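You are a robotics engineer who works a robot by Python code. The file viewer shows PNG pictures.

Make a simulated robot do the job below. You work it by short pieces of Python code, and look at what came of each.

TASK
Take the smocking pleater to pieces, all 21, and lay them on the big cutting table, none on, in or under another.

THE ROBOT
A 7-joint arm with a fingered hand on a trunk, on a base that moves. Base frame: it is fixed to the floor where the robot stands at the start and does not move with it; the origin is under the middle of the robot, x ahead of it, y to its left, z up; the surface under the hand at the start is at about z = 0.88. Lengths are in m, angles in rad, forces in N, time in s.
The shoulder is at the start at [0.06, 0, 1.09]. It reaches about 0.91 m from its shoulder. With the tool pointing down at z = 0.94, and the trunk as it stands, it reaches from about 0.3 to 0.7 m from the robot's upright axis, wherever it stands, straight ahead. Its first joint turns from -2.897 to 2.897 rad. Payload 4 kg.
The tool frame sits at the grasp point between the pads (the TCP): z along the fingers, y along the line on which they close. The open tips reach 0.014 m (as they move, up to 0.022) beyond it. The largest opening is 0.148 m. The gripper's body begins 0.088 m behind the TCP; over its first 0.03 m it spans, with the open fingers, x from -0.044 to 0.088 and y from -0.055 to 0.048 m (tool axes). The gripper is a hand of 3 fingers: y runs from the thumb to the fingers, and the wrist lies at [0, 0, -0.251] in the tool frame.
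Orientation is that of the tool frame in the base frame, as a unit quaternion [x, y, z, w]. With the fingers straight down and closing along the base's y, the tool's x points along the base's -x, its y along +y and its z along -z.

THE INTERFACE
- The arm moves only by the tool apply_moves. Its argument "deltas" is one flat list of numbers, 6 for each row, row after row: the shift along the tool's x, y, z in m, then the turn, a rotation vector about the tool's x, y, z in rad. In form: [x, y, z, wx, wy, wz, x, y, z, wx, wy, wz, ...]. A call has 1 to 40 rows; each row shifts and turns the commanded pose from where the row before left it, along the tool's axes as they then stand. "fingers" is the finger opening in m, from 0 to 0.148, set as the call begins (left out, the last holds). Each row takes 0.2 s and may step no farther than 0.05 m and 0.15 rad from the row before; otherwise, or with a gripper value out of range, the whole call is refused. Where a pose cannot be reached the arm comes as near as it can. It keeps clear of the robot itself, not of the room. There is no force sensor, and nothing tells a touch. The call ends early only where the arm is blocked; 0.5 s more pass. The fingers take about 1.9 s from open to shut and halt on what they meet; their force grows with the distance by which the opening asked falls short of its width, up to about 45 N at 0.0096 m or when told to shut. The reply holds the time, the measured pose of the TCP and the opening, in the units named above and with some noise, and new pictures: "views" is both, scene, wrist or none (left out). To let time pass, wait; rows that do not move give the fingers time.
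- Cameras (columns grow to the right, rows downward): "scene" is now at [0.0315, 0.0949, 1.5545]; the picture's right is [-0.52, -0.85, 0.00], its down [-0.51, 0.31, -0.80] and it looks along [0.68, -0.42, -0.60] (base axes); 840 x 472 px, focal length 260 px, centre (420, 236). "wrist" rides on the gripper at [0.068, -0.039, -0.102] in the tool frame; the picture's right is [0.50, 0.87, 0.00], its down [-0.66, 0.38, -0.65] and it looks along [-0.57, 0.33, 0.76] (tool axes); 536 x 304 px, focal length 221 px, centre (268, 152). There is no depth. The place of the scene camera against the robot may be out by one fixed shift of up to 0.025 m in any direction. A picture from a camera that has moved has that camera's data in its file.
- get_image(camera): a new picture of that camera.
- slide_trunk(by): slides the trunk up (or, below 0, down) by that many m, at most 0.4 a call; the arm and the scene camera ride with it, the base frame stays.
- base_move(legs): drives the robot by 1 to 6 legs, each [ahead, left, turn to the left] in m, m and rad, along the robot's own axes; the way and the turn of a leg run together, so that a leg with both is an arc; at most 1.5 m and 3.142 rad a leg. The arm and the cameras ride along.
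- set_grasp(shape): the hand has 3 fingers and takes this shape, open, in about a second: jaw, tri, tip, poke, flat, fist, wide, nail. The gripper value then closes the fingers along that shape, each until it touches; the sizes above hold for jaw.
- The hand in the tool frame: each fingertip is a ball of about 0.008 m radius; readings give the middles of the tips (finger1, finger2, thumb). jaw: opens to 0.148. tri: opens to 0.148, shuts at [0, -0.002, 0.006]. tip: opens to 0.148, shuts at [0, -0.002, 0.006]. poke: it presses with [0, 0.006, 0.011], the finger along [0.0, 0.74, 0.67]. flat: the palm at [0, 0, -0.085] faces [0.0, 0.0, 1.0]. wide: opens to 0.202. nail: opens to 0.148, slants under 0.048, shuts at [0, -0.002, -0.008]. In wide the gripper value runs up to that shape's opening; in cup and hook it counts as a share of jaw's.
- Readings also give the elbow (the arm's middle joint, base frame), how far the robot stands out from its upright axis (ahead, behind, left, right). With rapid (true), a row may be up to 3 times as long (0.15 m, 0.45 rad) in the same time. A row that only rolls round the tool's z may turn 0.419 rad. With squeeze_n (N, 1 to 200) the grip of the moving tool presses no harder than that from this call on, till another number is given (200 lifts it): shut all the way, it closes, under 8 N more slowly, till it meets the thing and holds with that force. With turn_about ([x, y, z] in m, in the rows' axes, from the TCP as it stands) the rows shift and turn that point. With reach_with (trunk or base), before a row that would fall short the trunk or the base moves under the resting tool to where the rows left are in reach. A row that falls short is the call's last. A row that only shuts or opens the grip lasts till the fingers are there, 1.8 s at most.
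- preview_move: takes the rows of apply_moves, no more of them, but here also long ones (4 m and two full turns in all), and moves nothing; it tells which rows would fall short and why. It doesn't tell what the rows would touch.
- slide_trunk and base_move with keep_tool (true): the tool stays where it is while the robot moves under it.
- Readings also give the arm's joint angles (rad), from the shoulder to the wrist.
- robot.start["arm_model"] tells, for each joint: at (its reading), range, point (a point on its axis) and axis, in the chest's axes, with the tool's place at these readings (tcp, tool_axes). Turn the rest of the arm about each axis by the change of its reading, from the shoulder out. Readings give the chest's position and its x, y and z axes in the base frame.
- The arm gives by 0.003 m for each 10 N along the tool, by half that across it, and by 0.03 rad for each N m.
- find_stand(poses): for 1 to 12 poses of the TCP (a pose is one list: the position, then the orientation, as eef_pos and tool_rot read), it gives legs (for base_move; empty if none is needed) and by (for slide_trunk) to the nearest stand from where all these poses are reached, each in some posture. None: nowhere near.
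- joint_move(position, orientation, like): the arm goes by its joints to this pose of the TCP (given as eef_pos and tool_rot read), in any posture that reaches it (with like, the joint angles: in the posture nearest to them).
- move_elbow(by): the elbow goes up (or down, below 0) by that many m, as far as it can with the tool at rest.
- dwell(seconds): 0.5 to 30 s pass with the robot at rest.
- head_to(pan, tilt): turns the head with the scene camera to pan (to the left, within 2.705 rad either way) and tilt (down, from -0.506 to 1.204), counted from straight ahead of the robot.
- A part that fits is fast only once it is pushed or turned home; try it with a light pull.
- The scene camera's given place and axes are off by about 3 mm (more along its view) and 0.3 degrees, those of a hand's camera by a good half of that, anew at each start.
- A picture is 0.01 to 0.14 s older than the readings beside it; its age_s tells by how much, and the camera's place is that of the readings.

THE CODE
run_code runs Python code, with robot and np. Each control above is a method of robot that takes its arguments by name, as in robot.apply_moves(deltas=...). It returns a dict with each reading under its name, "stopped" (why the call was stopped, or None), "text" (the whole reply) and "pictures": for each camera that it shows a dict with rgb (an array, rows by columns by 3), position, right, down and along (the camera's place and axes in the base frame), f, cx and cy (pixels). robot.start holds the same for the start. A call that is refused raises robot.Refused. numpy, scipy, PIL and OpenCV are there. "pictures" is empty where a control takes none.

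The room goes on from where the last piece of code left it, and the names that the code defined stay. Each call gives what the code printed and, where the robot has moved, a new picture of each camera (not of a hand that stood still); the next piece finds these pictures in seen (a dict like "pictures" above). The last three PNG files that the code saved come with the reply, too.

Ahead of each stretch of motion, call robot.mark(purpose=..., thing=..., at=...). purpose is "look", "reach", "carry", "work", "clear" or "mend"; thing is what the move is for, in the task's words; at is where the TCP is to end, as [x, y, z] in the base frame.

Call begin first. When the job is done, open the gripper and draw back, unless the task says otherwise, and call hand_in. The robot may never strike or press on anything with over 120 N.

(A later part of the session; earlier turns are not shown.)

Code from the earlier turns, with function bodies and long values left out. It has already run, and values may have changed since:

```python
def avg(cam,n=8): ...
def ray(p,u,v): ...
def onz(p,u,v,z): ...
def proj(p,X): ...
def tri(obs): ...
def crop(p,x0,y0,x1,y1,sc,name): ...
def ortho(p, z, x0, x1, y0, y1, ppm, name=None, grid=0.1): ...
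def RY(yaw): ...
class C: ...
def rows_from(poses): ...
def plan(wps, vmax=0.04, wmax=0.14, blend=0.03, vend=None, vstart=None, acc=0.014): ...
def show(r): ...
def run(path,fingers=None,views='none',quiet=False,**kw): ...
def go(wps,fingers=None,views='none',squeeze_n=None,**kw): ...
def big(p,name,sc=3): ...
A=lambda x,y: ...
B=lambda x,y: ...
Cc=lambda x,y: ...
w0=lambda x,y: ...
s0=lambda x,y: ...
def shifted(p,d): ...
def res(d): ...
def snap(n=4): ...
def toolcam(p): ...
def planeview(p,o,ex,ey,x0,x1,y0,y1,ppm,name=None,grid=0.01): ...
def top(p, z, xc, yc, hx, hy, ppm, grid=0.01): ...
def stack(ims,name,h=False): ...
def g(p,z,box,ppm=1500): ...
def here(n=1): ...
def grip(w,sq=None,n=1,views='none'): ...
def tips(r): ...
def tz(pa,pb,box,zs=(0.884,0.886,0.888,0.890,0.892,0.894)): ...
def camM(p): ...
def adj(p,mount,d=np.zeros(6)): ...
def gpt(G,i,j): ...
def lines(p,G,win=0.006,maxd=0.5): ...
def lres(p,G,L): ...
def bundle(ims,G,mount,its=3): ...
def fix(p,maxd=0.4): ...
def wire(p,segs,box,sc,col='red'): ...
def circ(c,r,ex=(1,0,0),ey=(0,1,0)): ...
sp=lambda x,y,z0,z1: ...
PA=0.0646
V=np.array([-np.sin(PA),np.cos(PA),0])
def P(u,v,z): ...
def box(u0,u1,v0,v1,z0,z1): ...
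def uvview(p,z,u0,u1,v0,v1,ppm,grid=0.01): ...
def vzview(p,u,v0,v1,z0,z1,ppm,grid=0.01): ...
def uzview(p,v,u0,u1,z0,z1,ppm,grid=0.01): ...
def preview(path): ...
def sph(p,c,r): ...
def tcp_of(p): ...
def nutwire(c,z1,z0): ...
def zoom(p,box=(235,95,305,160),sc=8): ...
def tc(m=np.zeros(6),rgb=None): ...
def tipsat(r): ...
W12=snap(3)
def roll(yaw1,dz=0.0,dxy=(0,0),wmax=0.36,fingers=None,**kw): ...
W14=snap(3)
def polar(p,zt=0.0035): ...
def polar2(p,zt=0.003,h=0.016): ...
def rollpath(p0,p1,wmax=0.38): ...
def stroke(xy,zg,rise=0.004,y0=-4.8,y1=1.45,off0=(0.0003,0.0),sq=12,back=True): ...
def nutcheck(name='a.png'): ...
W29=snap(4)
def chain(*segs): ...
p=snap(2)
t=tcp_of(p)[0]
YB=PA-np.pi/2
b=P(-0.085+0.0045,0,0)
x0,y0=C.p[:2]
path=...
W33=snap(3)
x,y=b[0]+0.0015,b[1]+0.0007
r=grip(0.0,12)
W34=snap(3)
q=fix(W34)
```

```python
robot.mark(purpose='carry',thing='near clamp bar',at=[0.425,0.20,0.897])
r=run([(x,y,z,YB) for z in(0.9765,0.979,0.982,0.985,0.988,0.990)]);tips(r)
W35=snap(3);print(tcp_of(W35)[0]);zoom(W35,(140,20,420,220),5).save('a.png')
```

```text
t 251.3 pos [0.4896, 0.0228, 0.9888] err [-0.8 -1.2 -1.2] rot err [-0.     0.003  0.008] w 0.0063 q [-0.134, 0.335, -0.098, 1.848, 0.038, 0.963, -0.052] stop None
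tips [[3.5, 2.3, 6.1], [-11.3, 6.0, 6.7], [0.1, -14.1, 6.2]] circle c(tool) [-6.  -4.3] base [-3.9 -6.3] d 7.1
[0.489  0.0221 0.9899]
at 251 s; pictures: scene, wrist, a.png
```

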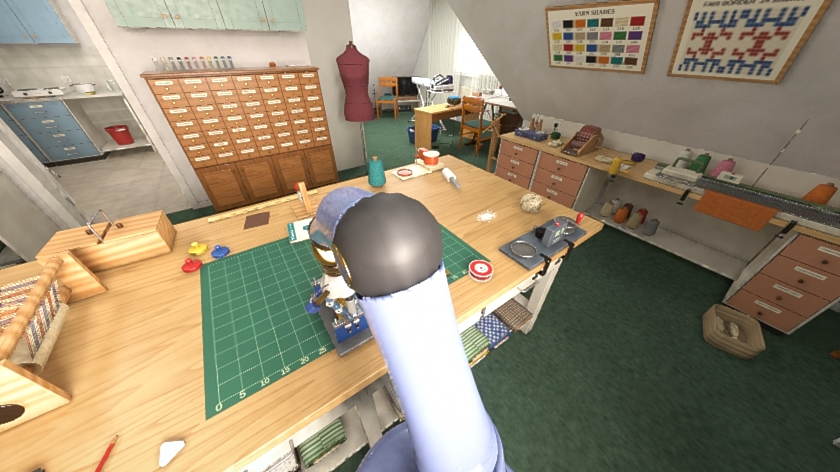

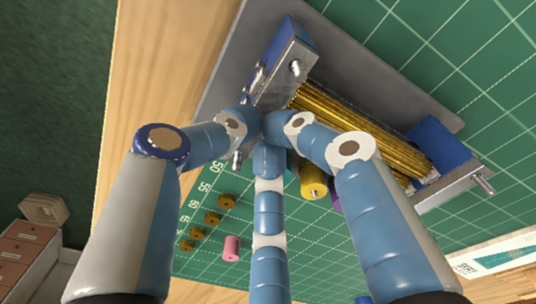

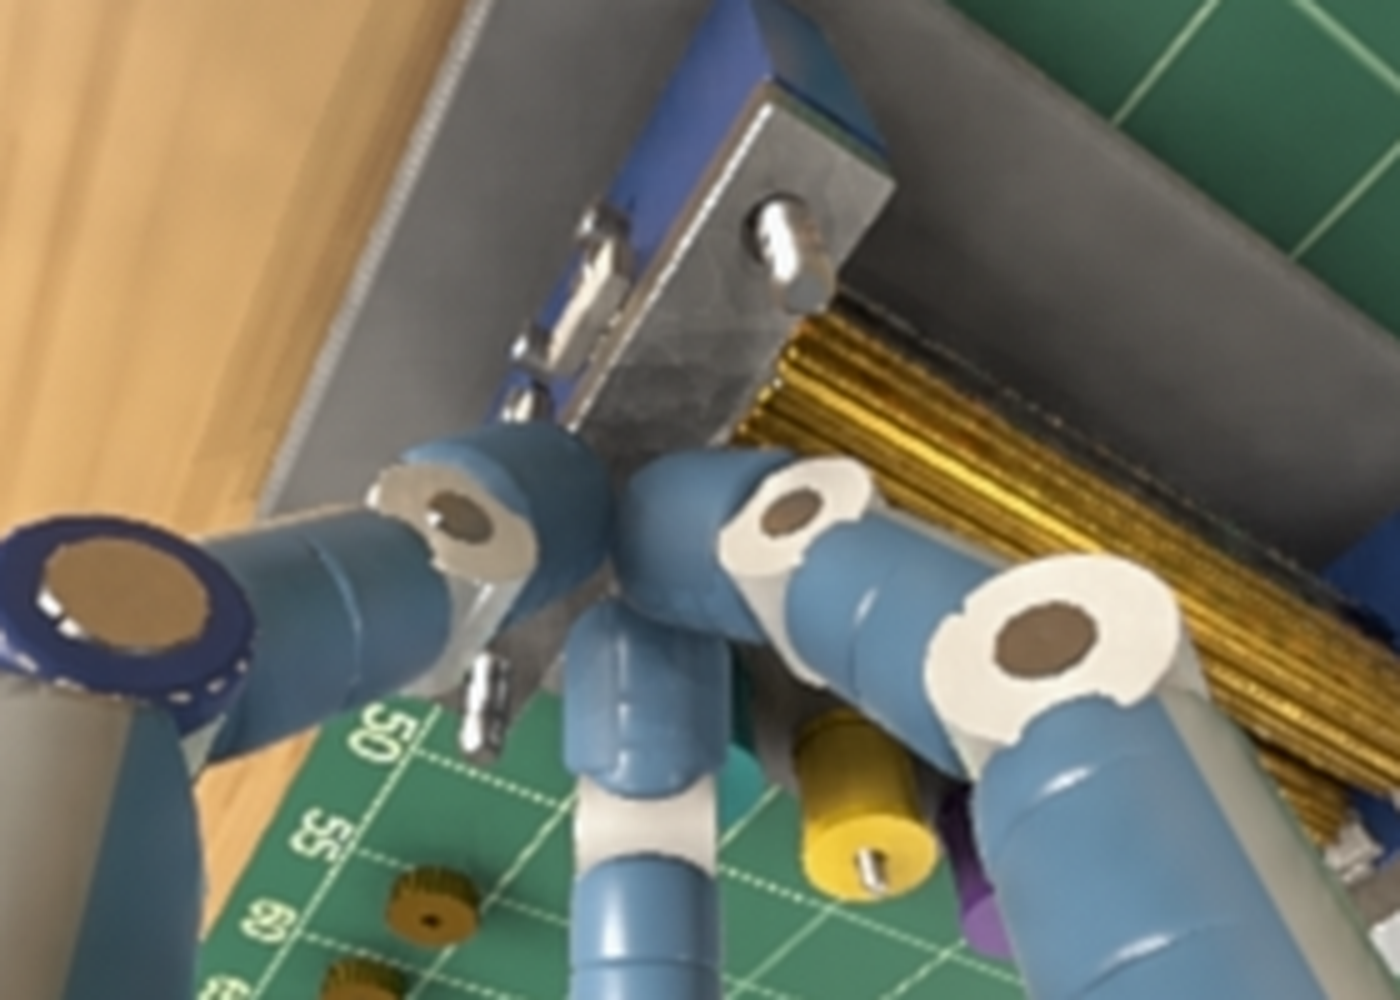

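```python
q=fix(W35)
stack([wire(fix(W33),box(-0.093,-0.077,-0.046,0.046,0.961,0.971),(215,10,345,190),6),wire(q,box(-0.093,-0.077,-0.046,0.046,0.961,0.971),(215,10,345,190),6)],'a.png',True)
S1=avg('scene');crop(S1,290,250,410,370,8,'b.png')
```

```text
at 251 s; pictures: a.png, b.png
```

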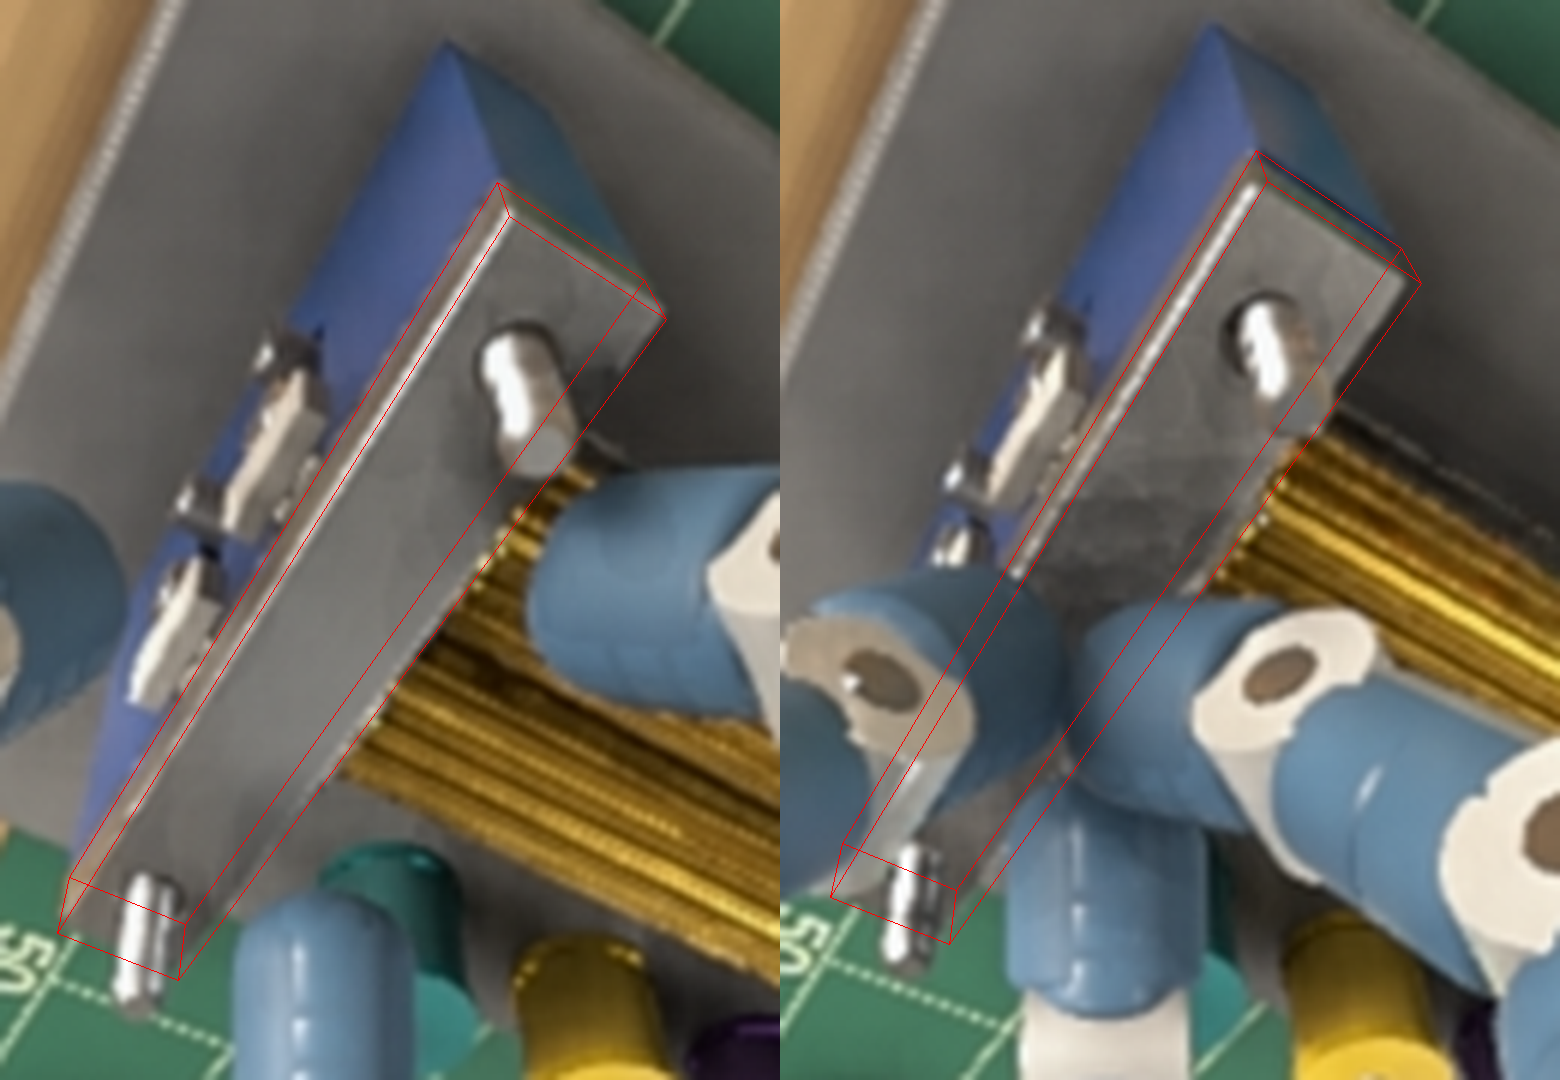

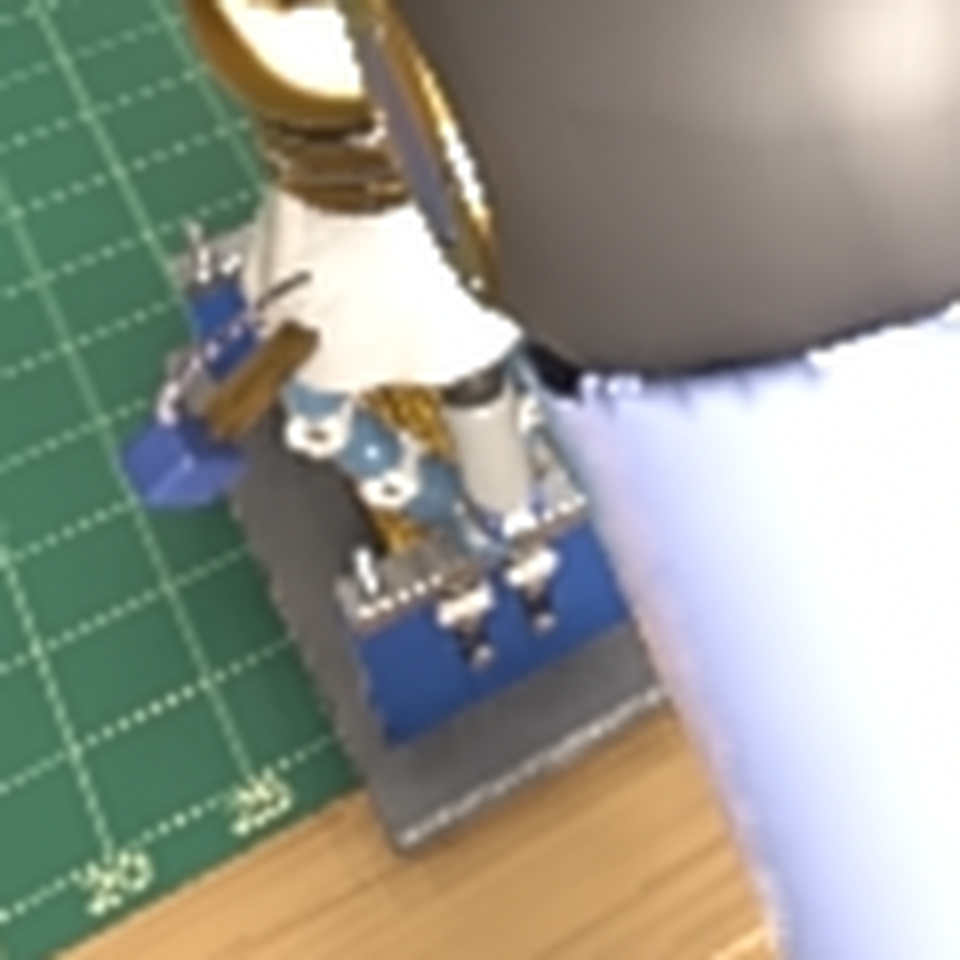

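```python
C.p=C.p+np.array([-0.001,-0.001,-0.0003])
b=P(-0.0855,0.0195,0);x0,y0=C.p[:2]
robot.mark(purpose='mend',thing='near clamp bar',at=[b[0],b[1],0.9735])
path=chain(dict(wps=[(x0,y0,1.012,YB+0.1),(b[0],b[1],1.012,PA-0.15),(b[0],b[1],0.995,PA),(b[0],b[1],0.9735,PA)],wmax=0.147,blend=[0.01,0.01,0.005],acc=0.01,vend=0.003,vstart=0.008))
r=run(path,fingers=0.148);tips(r)
W36=snap(3);print(tcp_of(W36)[0],b);q=fix(W36)
tp=[tcp_of(W36)[0]+C.R.apply(t) for t in r['fingertips']]
wire(q,box(-0.093,-0.077,-0.046,0.046,0.961,0.971)+[sph(q,t,0.008) for t in tp],(40,10,500,250),4).save('a.png')
```

```text
t 255.1 pos [0.4827, 0.0425, 0.9722] err [ 0.1  0.1 -1.3] rot err [-0.002 -0.002 -0.003] w 0.1468 q [0.037, 0.346, 0.166, 1.894, -0.075, 0.908, -1.47] stop None
tips [[71.0, 41.1, 6.1], [-70.6, 41.1, 4.5], [0.3, -81.9, 5.9]] circle c(tool) [ 0.2 -0. ] base [-0.2 -0. ] d 147.8
[0.4824 0.043  0.9743] [0.4826 0.0424 0.    ]
at 255 s; pictures: scene, wrist, a.png
```

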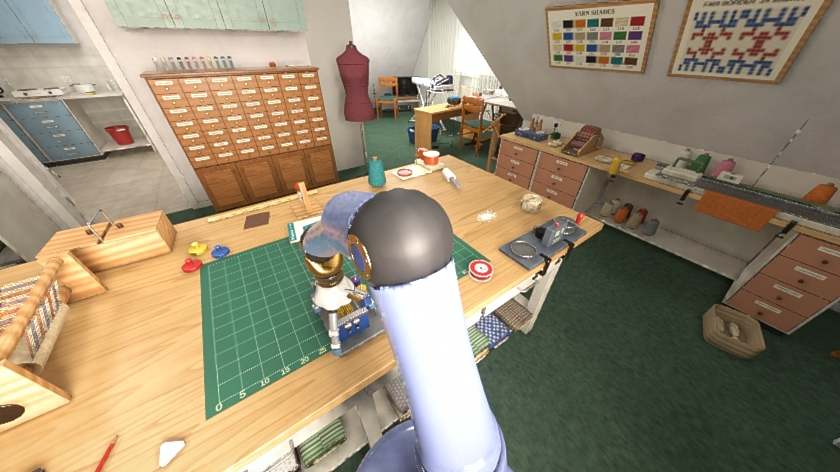

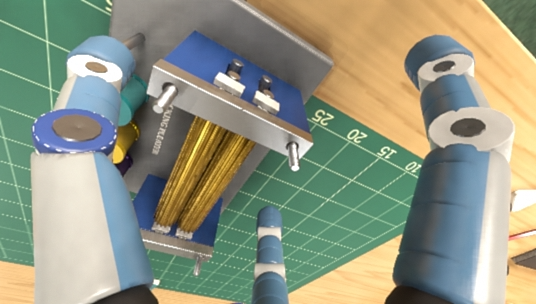

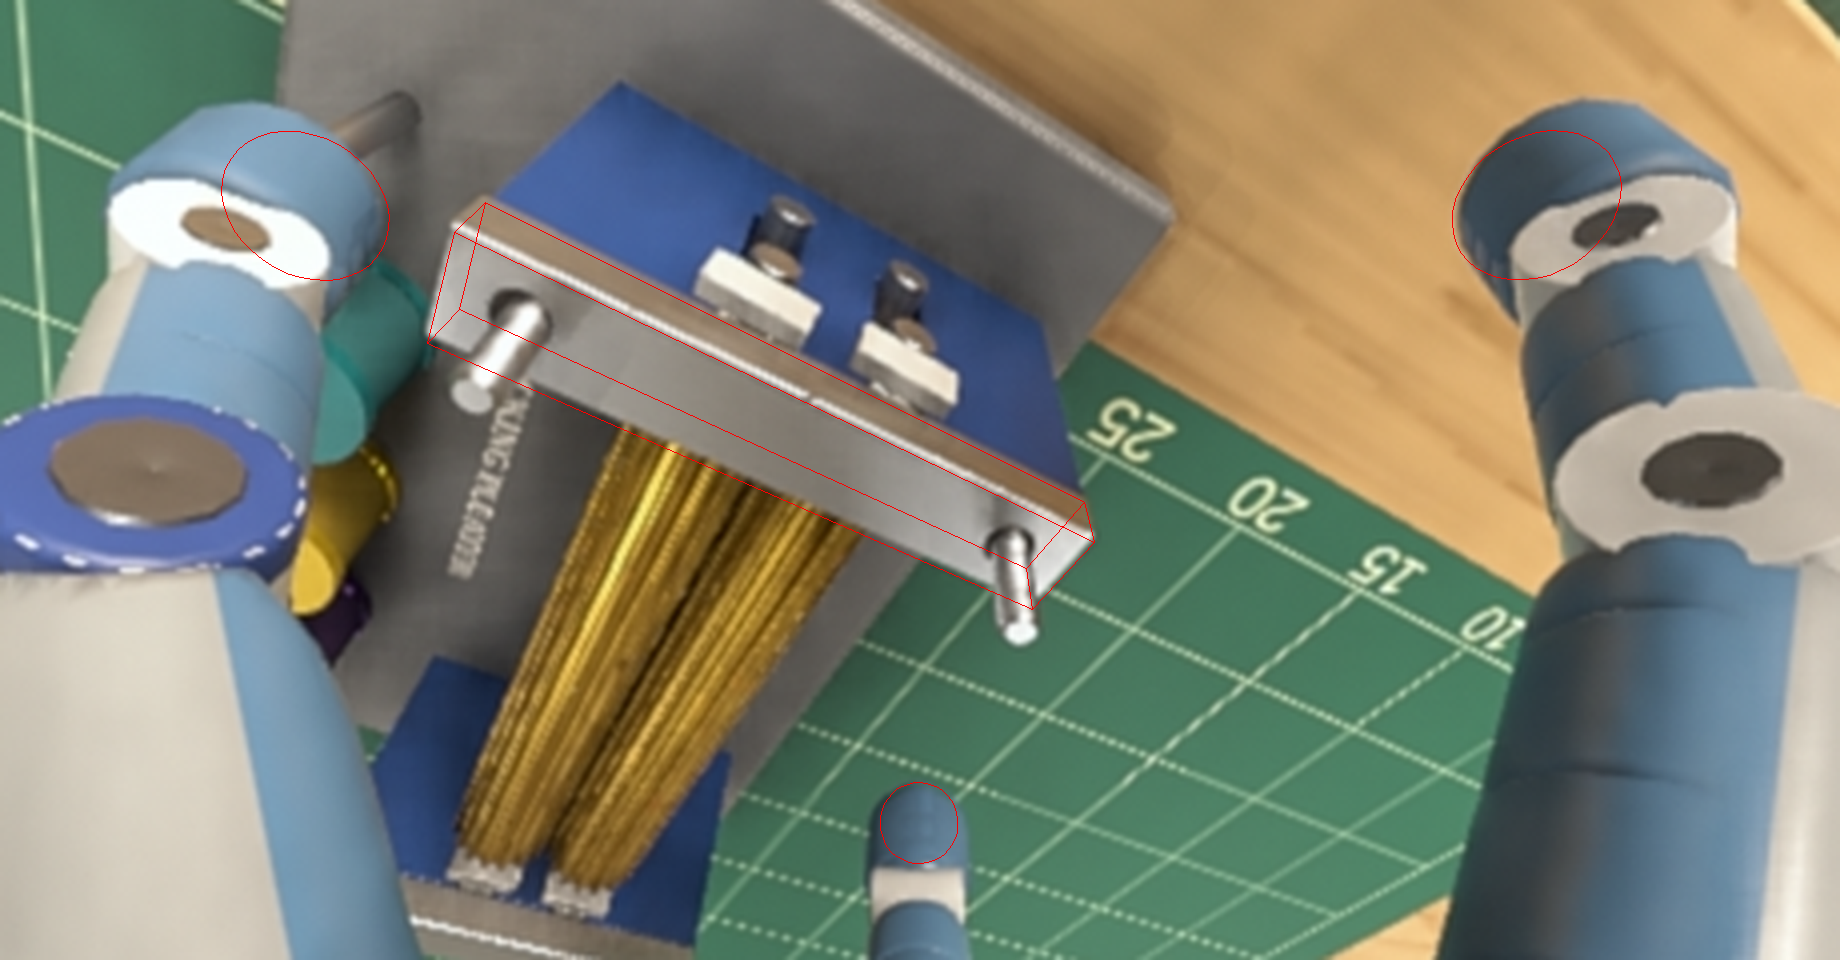

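```python
r=grip(0.0,9,n=2)
W37=snap(3);print(tcp_of(W37)[0]);q=fix(W37)
tp=[tcp_of(W37)[0]+C.R.apply(t) for t in r['fingertips']]
wire(q,box(-0.093,-0.077,-0.046,0.046,0.961,0.971)+[sph(q,t,0.008) for t in tp],(40,10,400,220),4).save('a.png')
```

```text
t 260.6 pos [0.483, 0.0407, 0.9734] err [ 0.4 -1.7 -0.1] rot err [-0.002 -0.002 -0.003] w 0.0581 q [0.04, 0.347, 0.164, 1.894, -0.075, 0.906, -1.473] stop None
tips [[13.5, 6.5, 4.3], [-13.3, 5.5, 5.5], [-0.7, -67.3, 4.9]] circle c(tool) [  1.4 -29.4] base [  0.5 -29.5] d 59.8
[0.4828 0.04   0.9737]
at 261 s; pictures: scene, wrist, a.png
```

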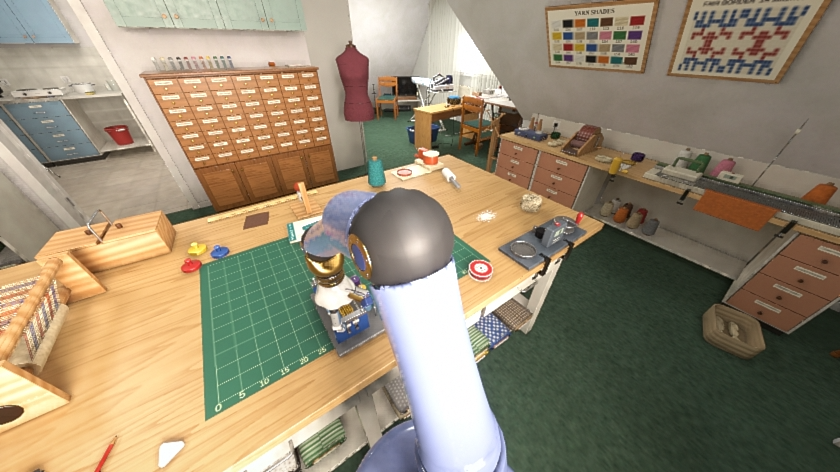

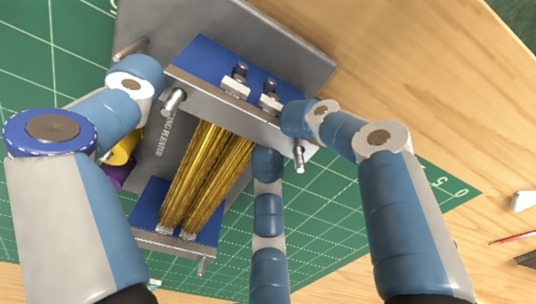

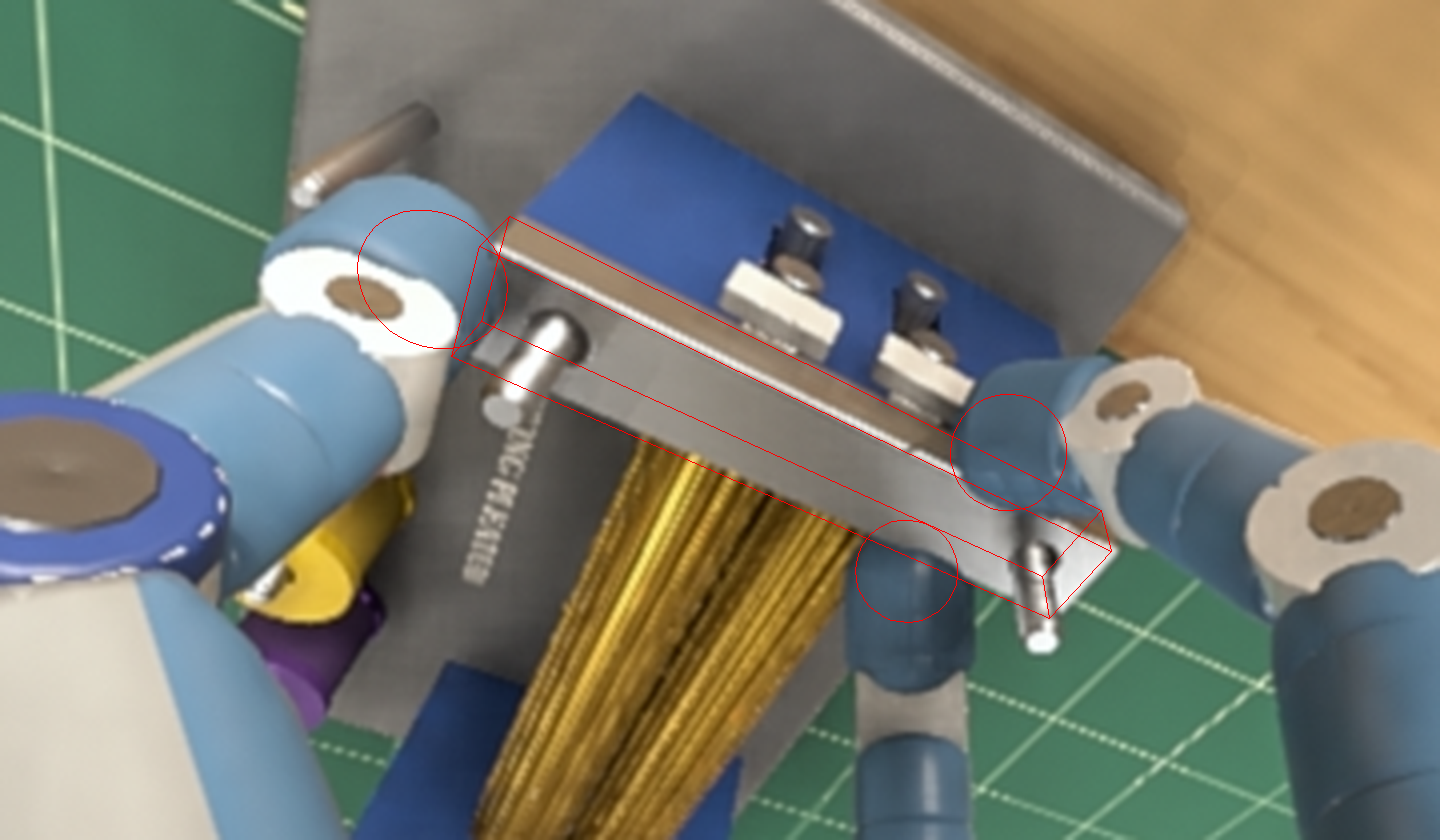

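```python
robot.mark(purpose='carry',thing='near clamp bar',at=[0.425,0.20,0.897])
p0=C.p.copy();p1=p0-0.004*V
r=run([(*(p0-0.002*V),PA),(*p1,PA)]+[(p1[0],p1[1],z,PA) for z in(0.975,0.977,0.979,0.981,0.981)]);tips(r)
W38=snap(3);print(tcp_of(W38)[0]);q=fix(W38)
wire(q,box(-0.093,-0.077,-0.046,0.046,0.961,0.971),(40,10,400,220),4).save('a.png')
```

```text
t 262.3 pos [0.4823, 0.0363, 0.9806] err [-0.6 -2.1 -0.4] rot err [-0.004 -0.002 -0.003] w 0.0567 q [0.047, 0.335, 0.164, 1.885, -0.073, 0.925, -1.484] stop None
tips [[14.2, 8.6, 5.8], [-13.9, 8.3, 6.7], [0.4, -64.1, 5.6]] circle c(tool) [  0.5 -26.5] base [  1.2 -26.4] d 59.3
[0.4829 0.0365 0.9809]
at 262 s; pictures: scene, wrist, a.png
```

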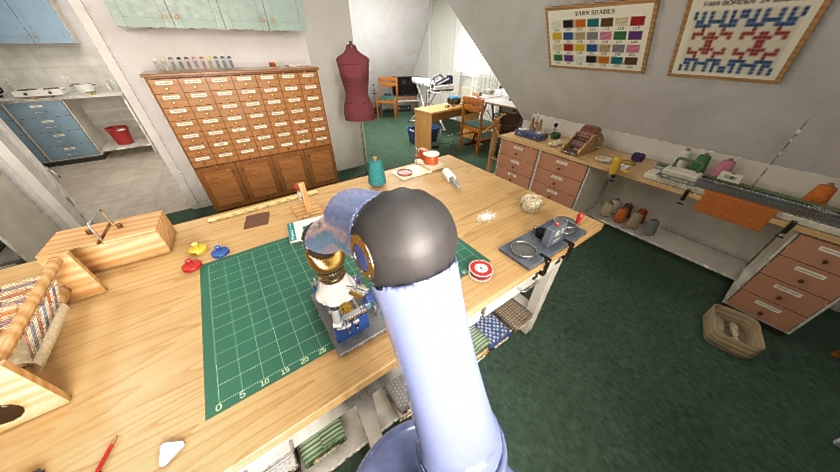

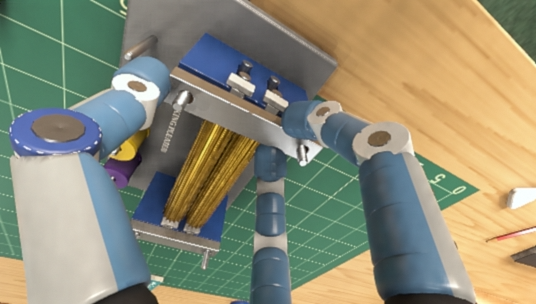

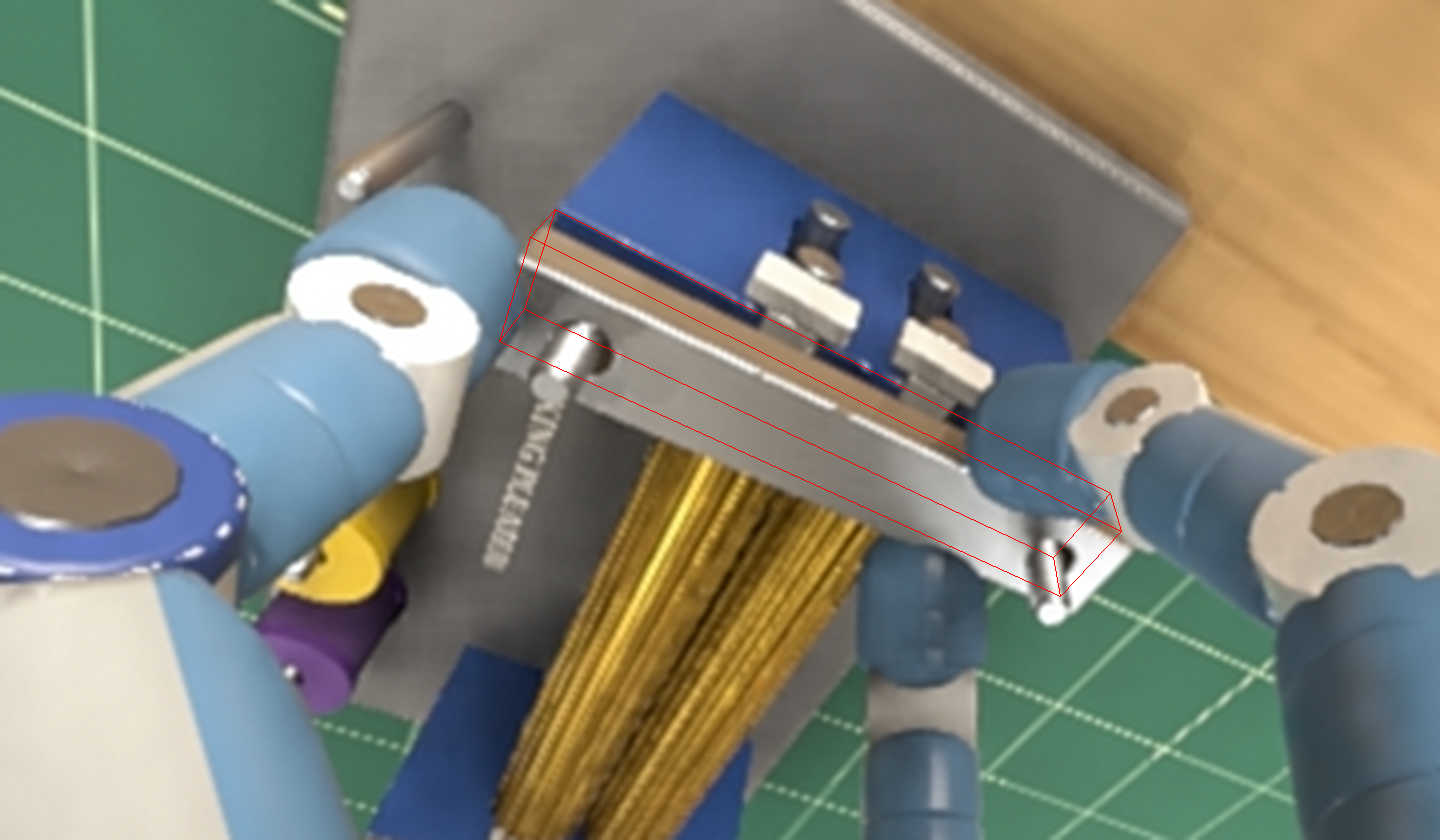

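```python
p1=C.p.copy()
r=run([(*(p1-k*0.001*V+[0,0,k*0.0015]),PA) for k in(1,2,3,4,4)]);tips(r)
W39=snap(3);print(tcp_of(W39)[0],tcp_of(W39)[0]-C.p);q=fix(W39)
wire(q,box(-0.093,-0.077,-0.046,0.046,0.961,0.971),(40,10,400,220),4).save('a.png')
```

```text
t 263.4 pos [0.4842, 0.0348, 0.9861] err [ 1.1  0.4 -0.9] rot err [-0.002 -0.002 -0.003] w 0.0562 q [0.054, 0.325, 0.164, 1.878, -0.068, 0.942, -1.494] stop None
tips [[14.2, 11.5, 6.2], [-13.1, 10.2, 6.9], [0.2, -62.8, 5.7]] circle c(tool) [  2.2 -24.7] base [ -0.6 -24.8] d 60.3
[0.4829 0.0352 0.9873] [-0.0002  0.0008  0.0003]
at 263 s; pictures: scene, wrist, a.png
```

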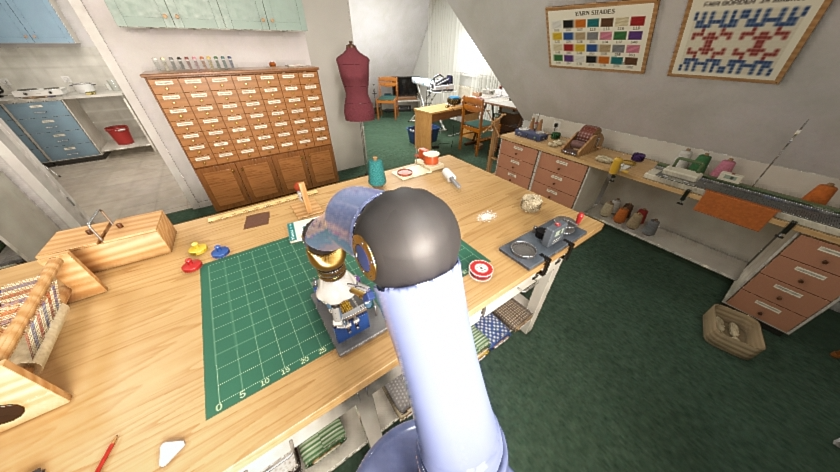

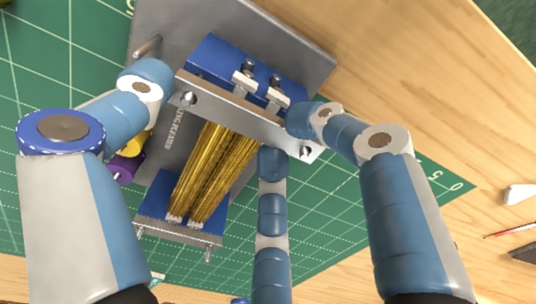

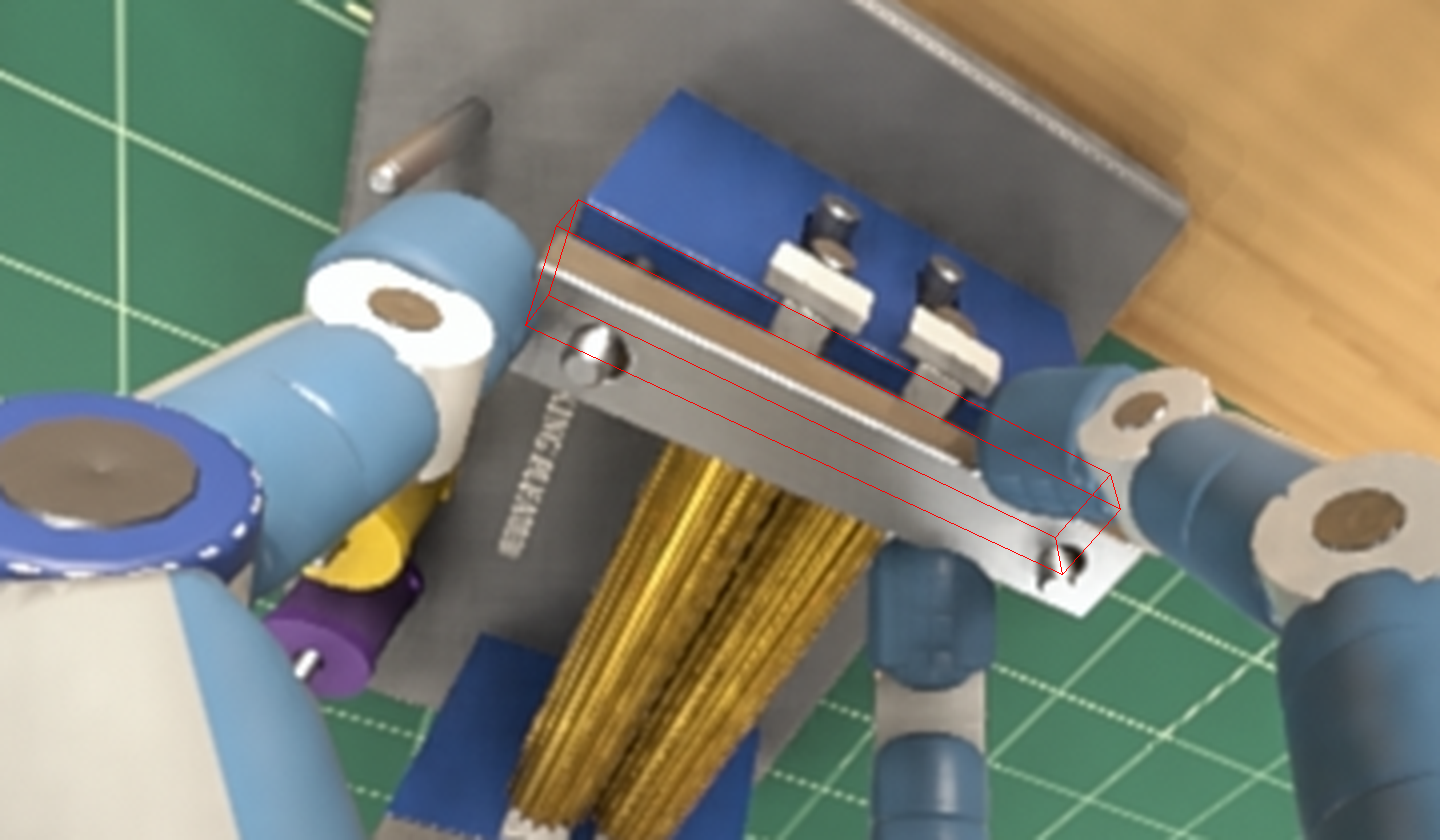

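```python
x0,y0=C.p[:2];x,y=0.42,0.185
robot.mark(purpose='carry',thing='near clamp bar',at=[x,y,0.897])
path=chain([(x0,y0,z,PA) for z in(0.989,0.992,0.996,1.0,1.005,1.011)],dict(wps=[(x0,y0,1.022,PA),(x,y,1.01,PA),(x,y,0.912,PA),(x,y,0.8972,PA)],blend=[0.008,0.03,0.004],vmax=0.03,vstart=0.008,vend=0.003,acc=0.008))
r=run(path);tips(r)
W40=snap(2);print(tcp_of(W40)[0]);zoom(W40,(40,10,400,220),4).save('a.png')
```

```text
t 267.5 pos [0.4191, 0.1846, 0.8964] err [-0.9 -0.4 -0.8] rot err [-0.002 -0.    -0.003] w 0.0558 q [-0.295, 0.447, 0.216, 2.037, -0.154, 0.674, -1.025] stop None
tips [[14.1, 11.2, 7.0], [-12.5, 11.2, 7.1], [0.4, -61.3, 6.1]] circle c(tool) [  0.8 -23.8] base [  0.7 -23.8] d 58.9
[0.4192 0.1858 0.8974]
at 268 s; pictures: scene, wrist, a.png
```

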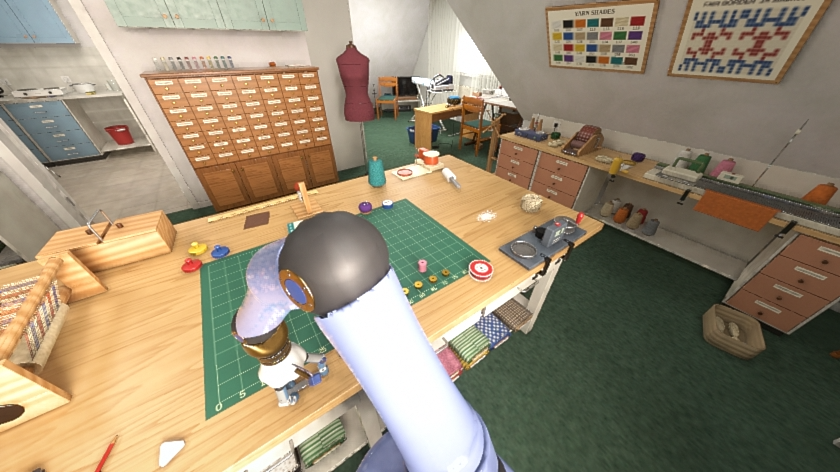

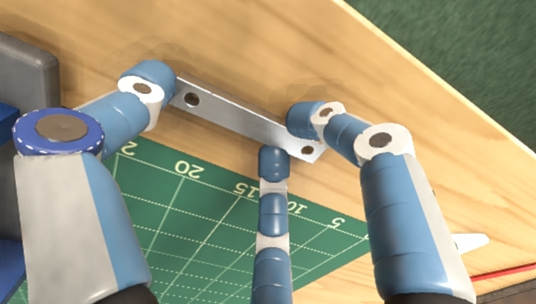

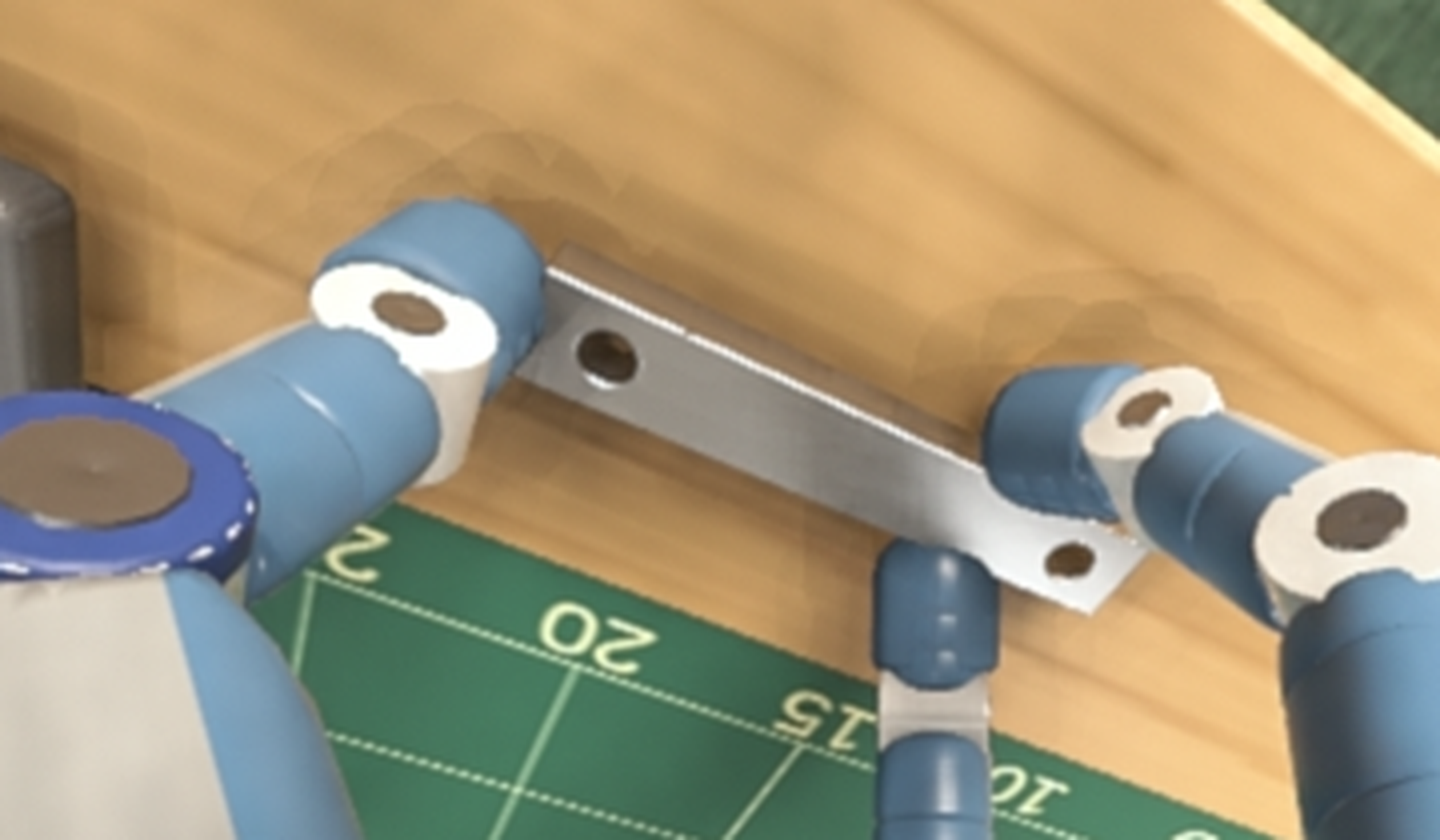

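```python
robot.mark(purpose='clear',thing='near clamp bar',at=list(C.p))
r=run([(C.p[0],C.p[1],0.8978,PA)]*2,fingers=0.148);tips(r)
W41=snap(2);print(tcp_of(W41)[0]);zoom(W41,(40,10,400,220),4).save('a.png')
```

```text
t 269.7 pos [0.4206, 0.1855, 0.8978] err [0.6 0.5 0. ] rot err [-0.002 -0.002 -0.003] w 0.1479 q [-0.293, 0.445, 0.216, 2.033, -0.154, 0.677, -1.028] stop None
tips [[71.1, 40.9, 5.4], [-71.3, 40.1, 6.4], [0.6, -82.1, 6.3]] circle c(tool) [ 0.1 -0.1] base [-0.1 -0.1] d 148.0
[0.4207 0.1854 0.8979]
at 270 s; pictures: scene, wrist, a.png
```

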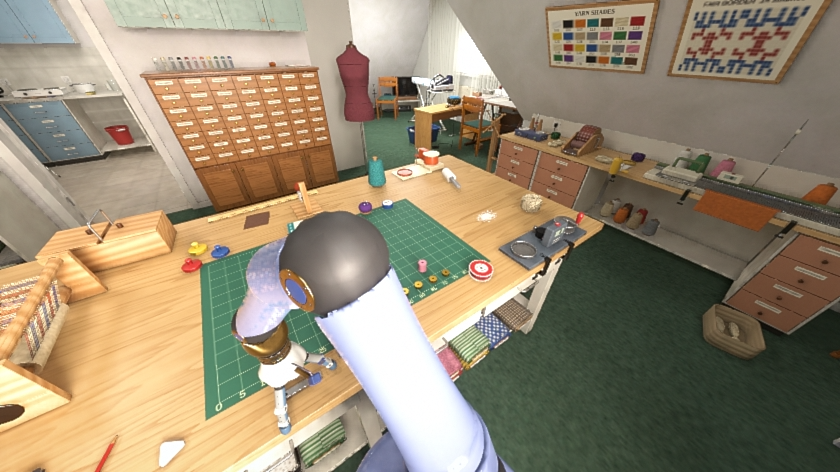

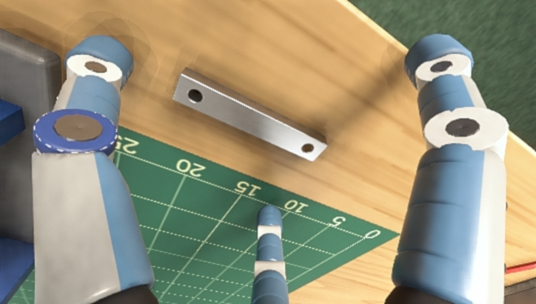

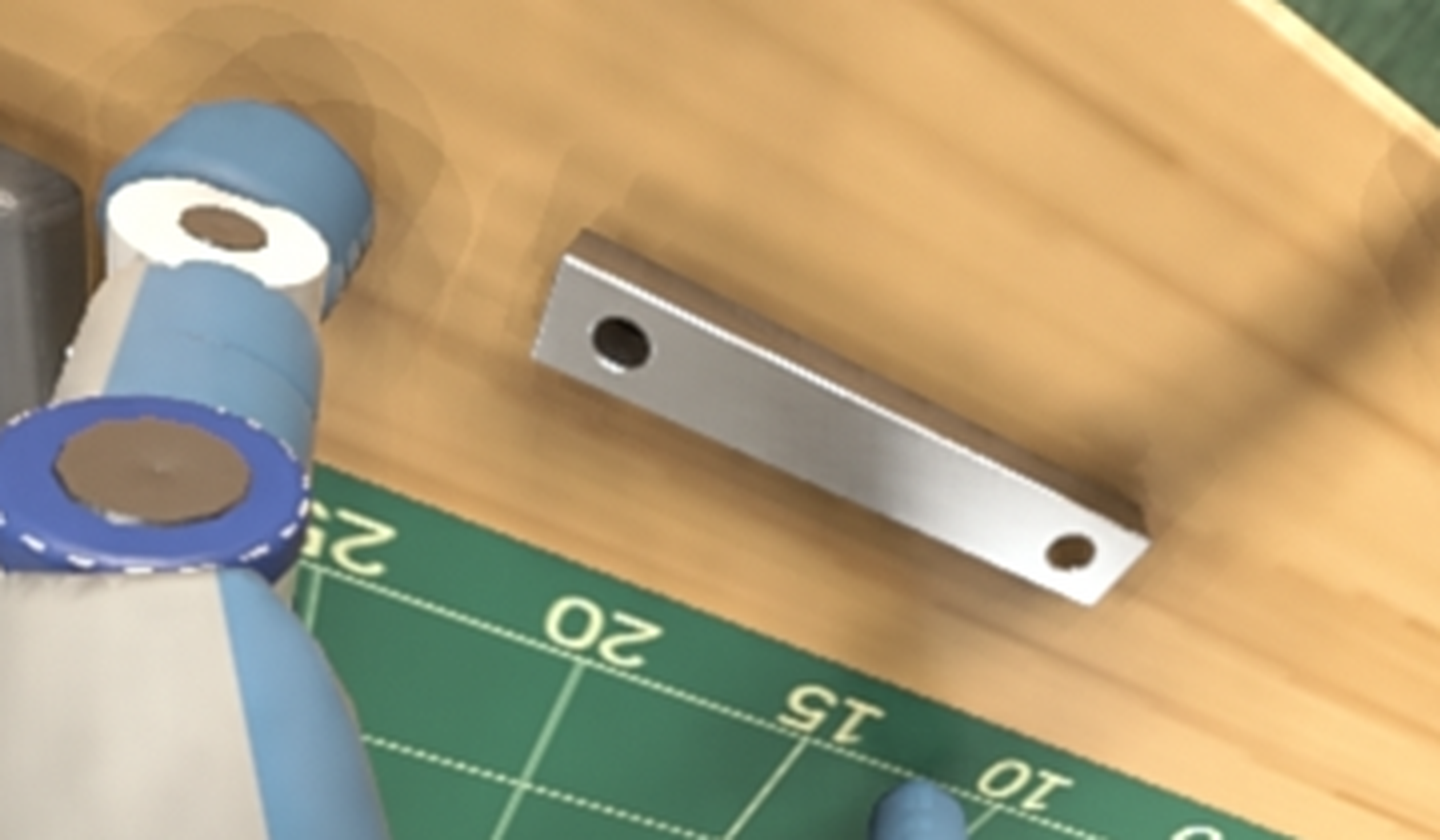

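```python
b=P(0.085,0.0195,0);x0,y0=C.p[:2]
robot.mark(purpose='reach',thing='far clamp bar',at=[b[0],b[1],0.9735])
path=chain(dict(wps=[(x0,y0,0.96,PA),(0.48,0.19,1.015,PA),(b[0],b[1],1.018,PA),(b[0],b[1],0.9735,PA)],blend=[0.03,0.04,0.02],acc=0.01,vend=0.003,vstart=0.008))
r=run(path,fingers=0.148)
W42=snap(4);t=tcp_of(W42)[0];print(t,t-C.p);q=fix(W42)
tp=[t+C.R.apply(t_) for t_ in r['fingertips']]
wire(q,box(0.077,0.093,-0.046,0.046,0.961,0.971)+[sph(q,t,0.008) for t in tp],(40,0,500,250),4).save('a.png')
S2=avg('scene');crop(S2,290,250,410,370,8,'b.png')
```

```text
t 272.9 pos [0.6525, 0.0553, 0.9734] err [-0.3  1.9 -0.1] rot err [-0.002 -0.    -0.003] w 0.148 q [-0.005, 0.85, 0.176, 1.03, -0.141, 1.271, -1.471] stop None
[0.6534 0.0542 0.9743] [0.0006 0.0008 0.0008]
at 273 s; pictures: scene, wrist, a.png, b.png
```

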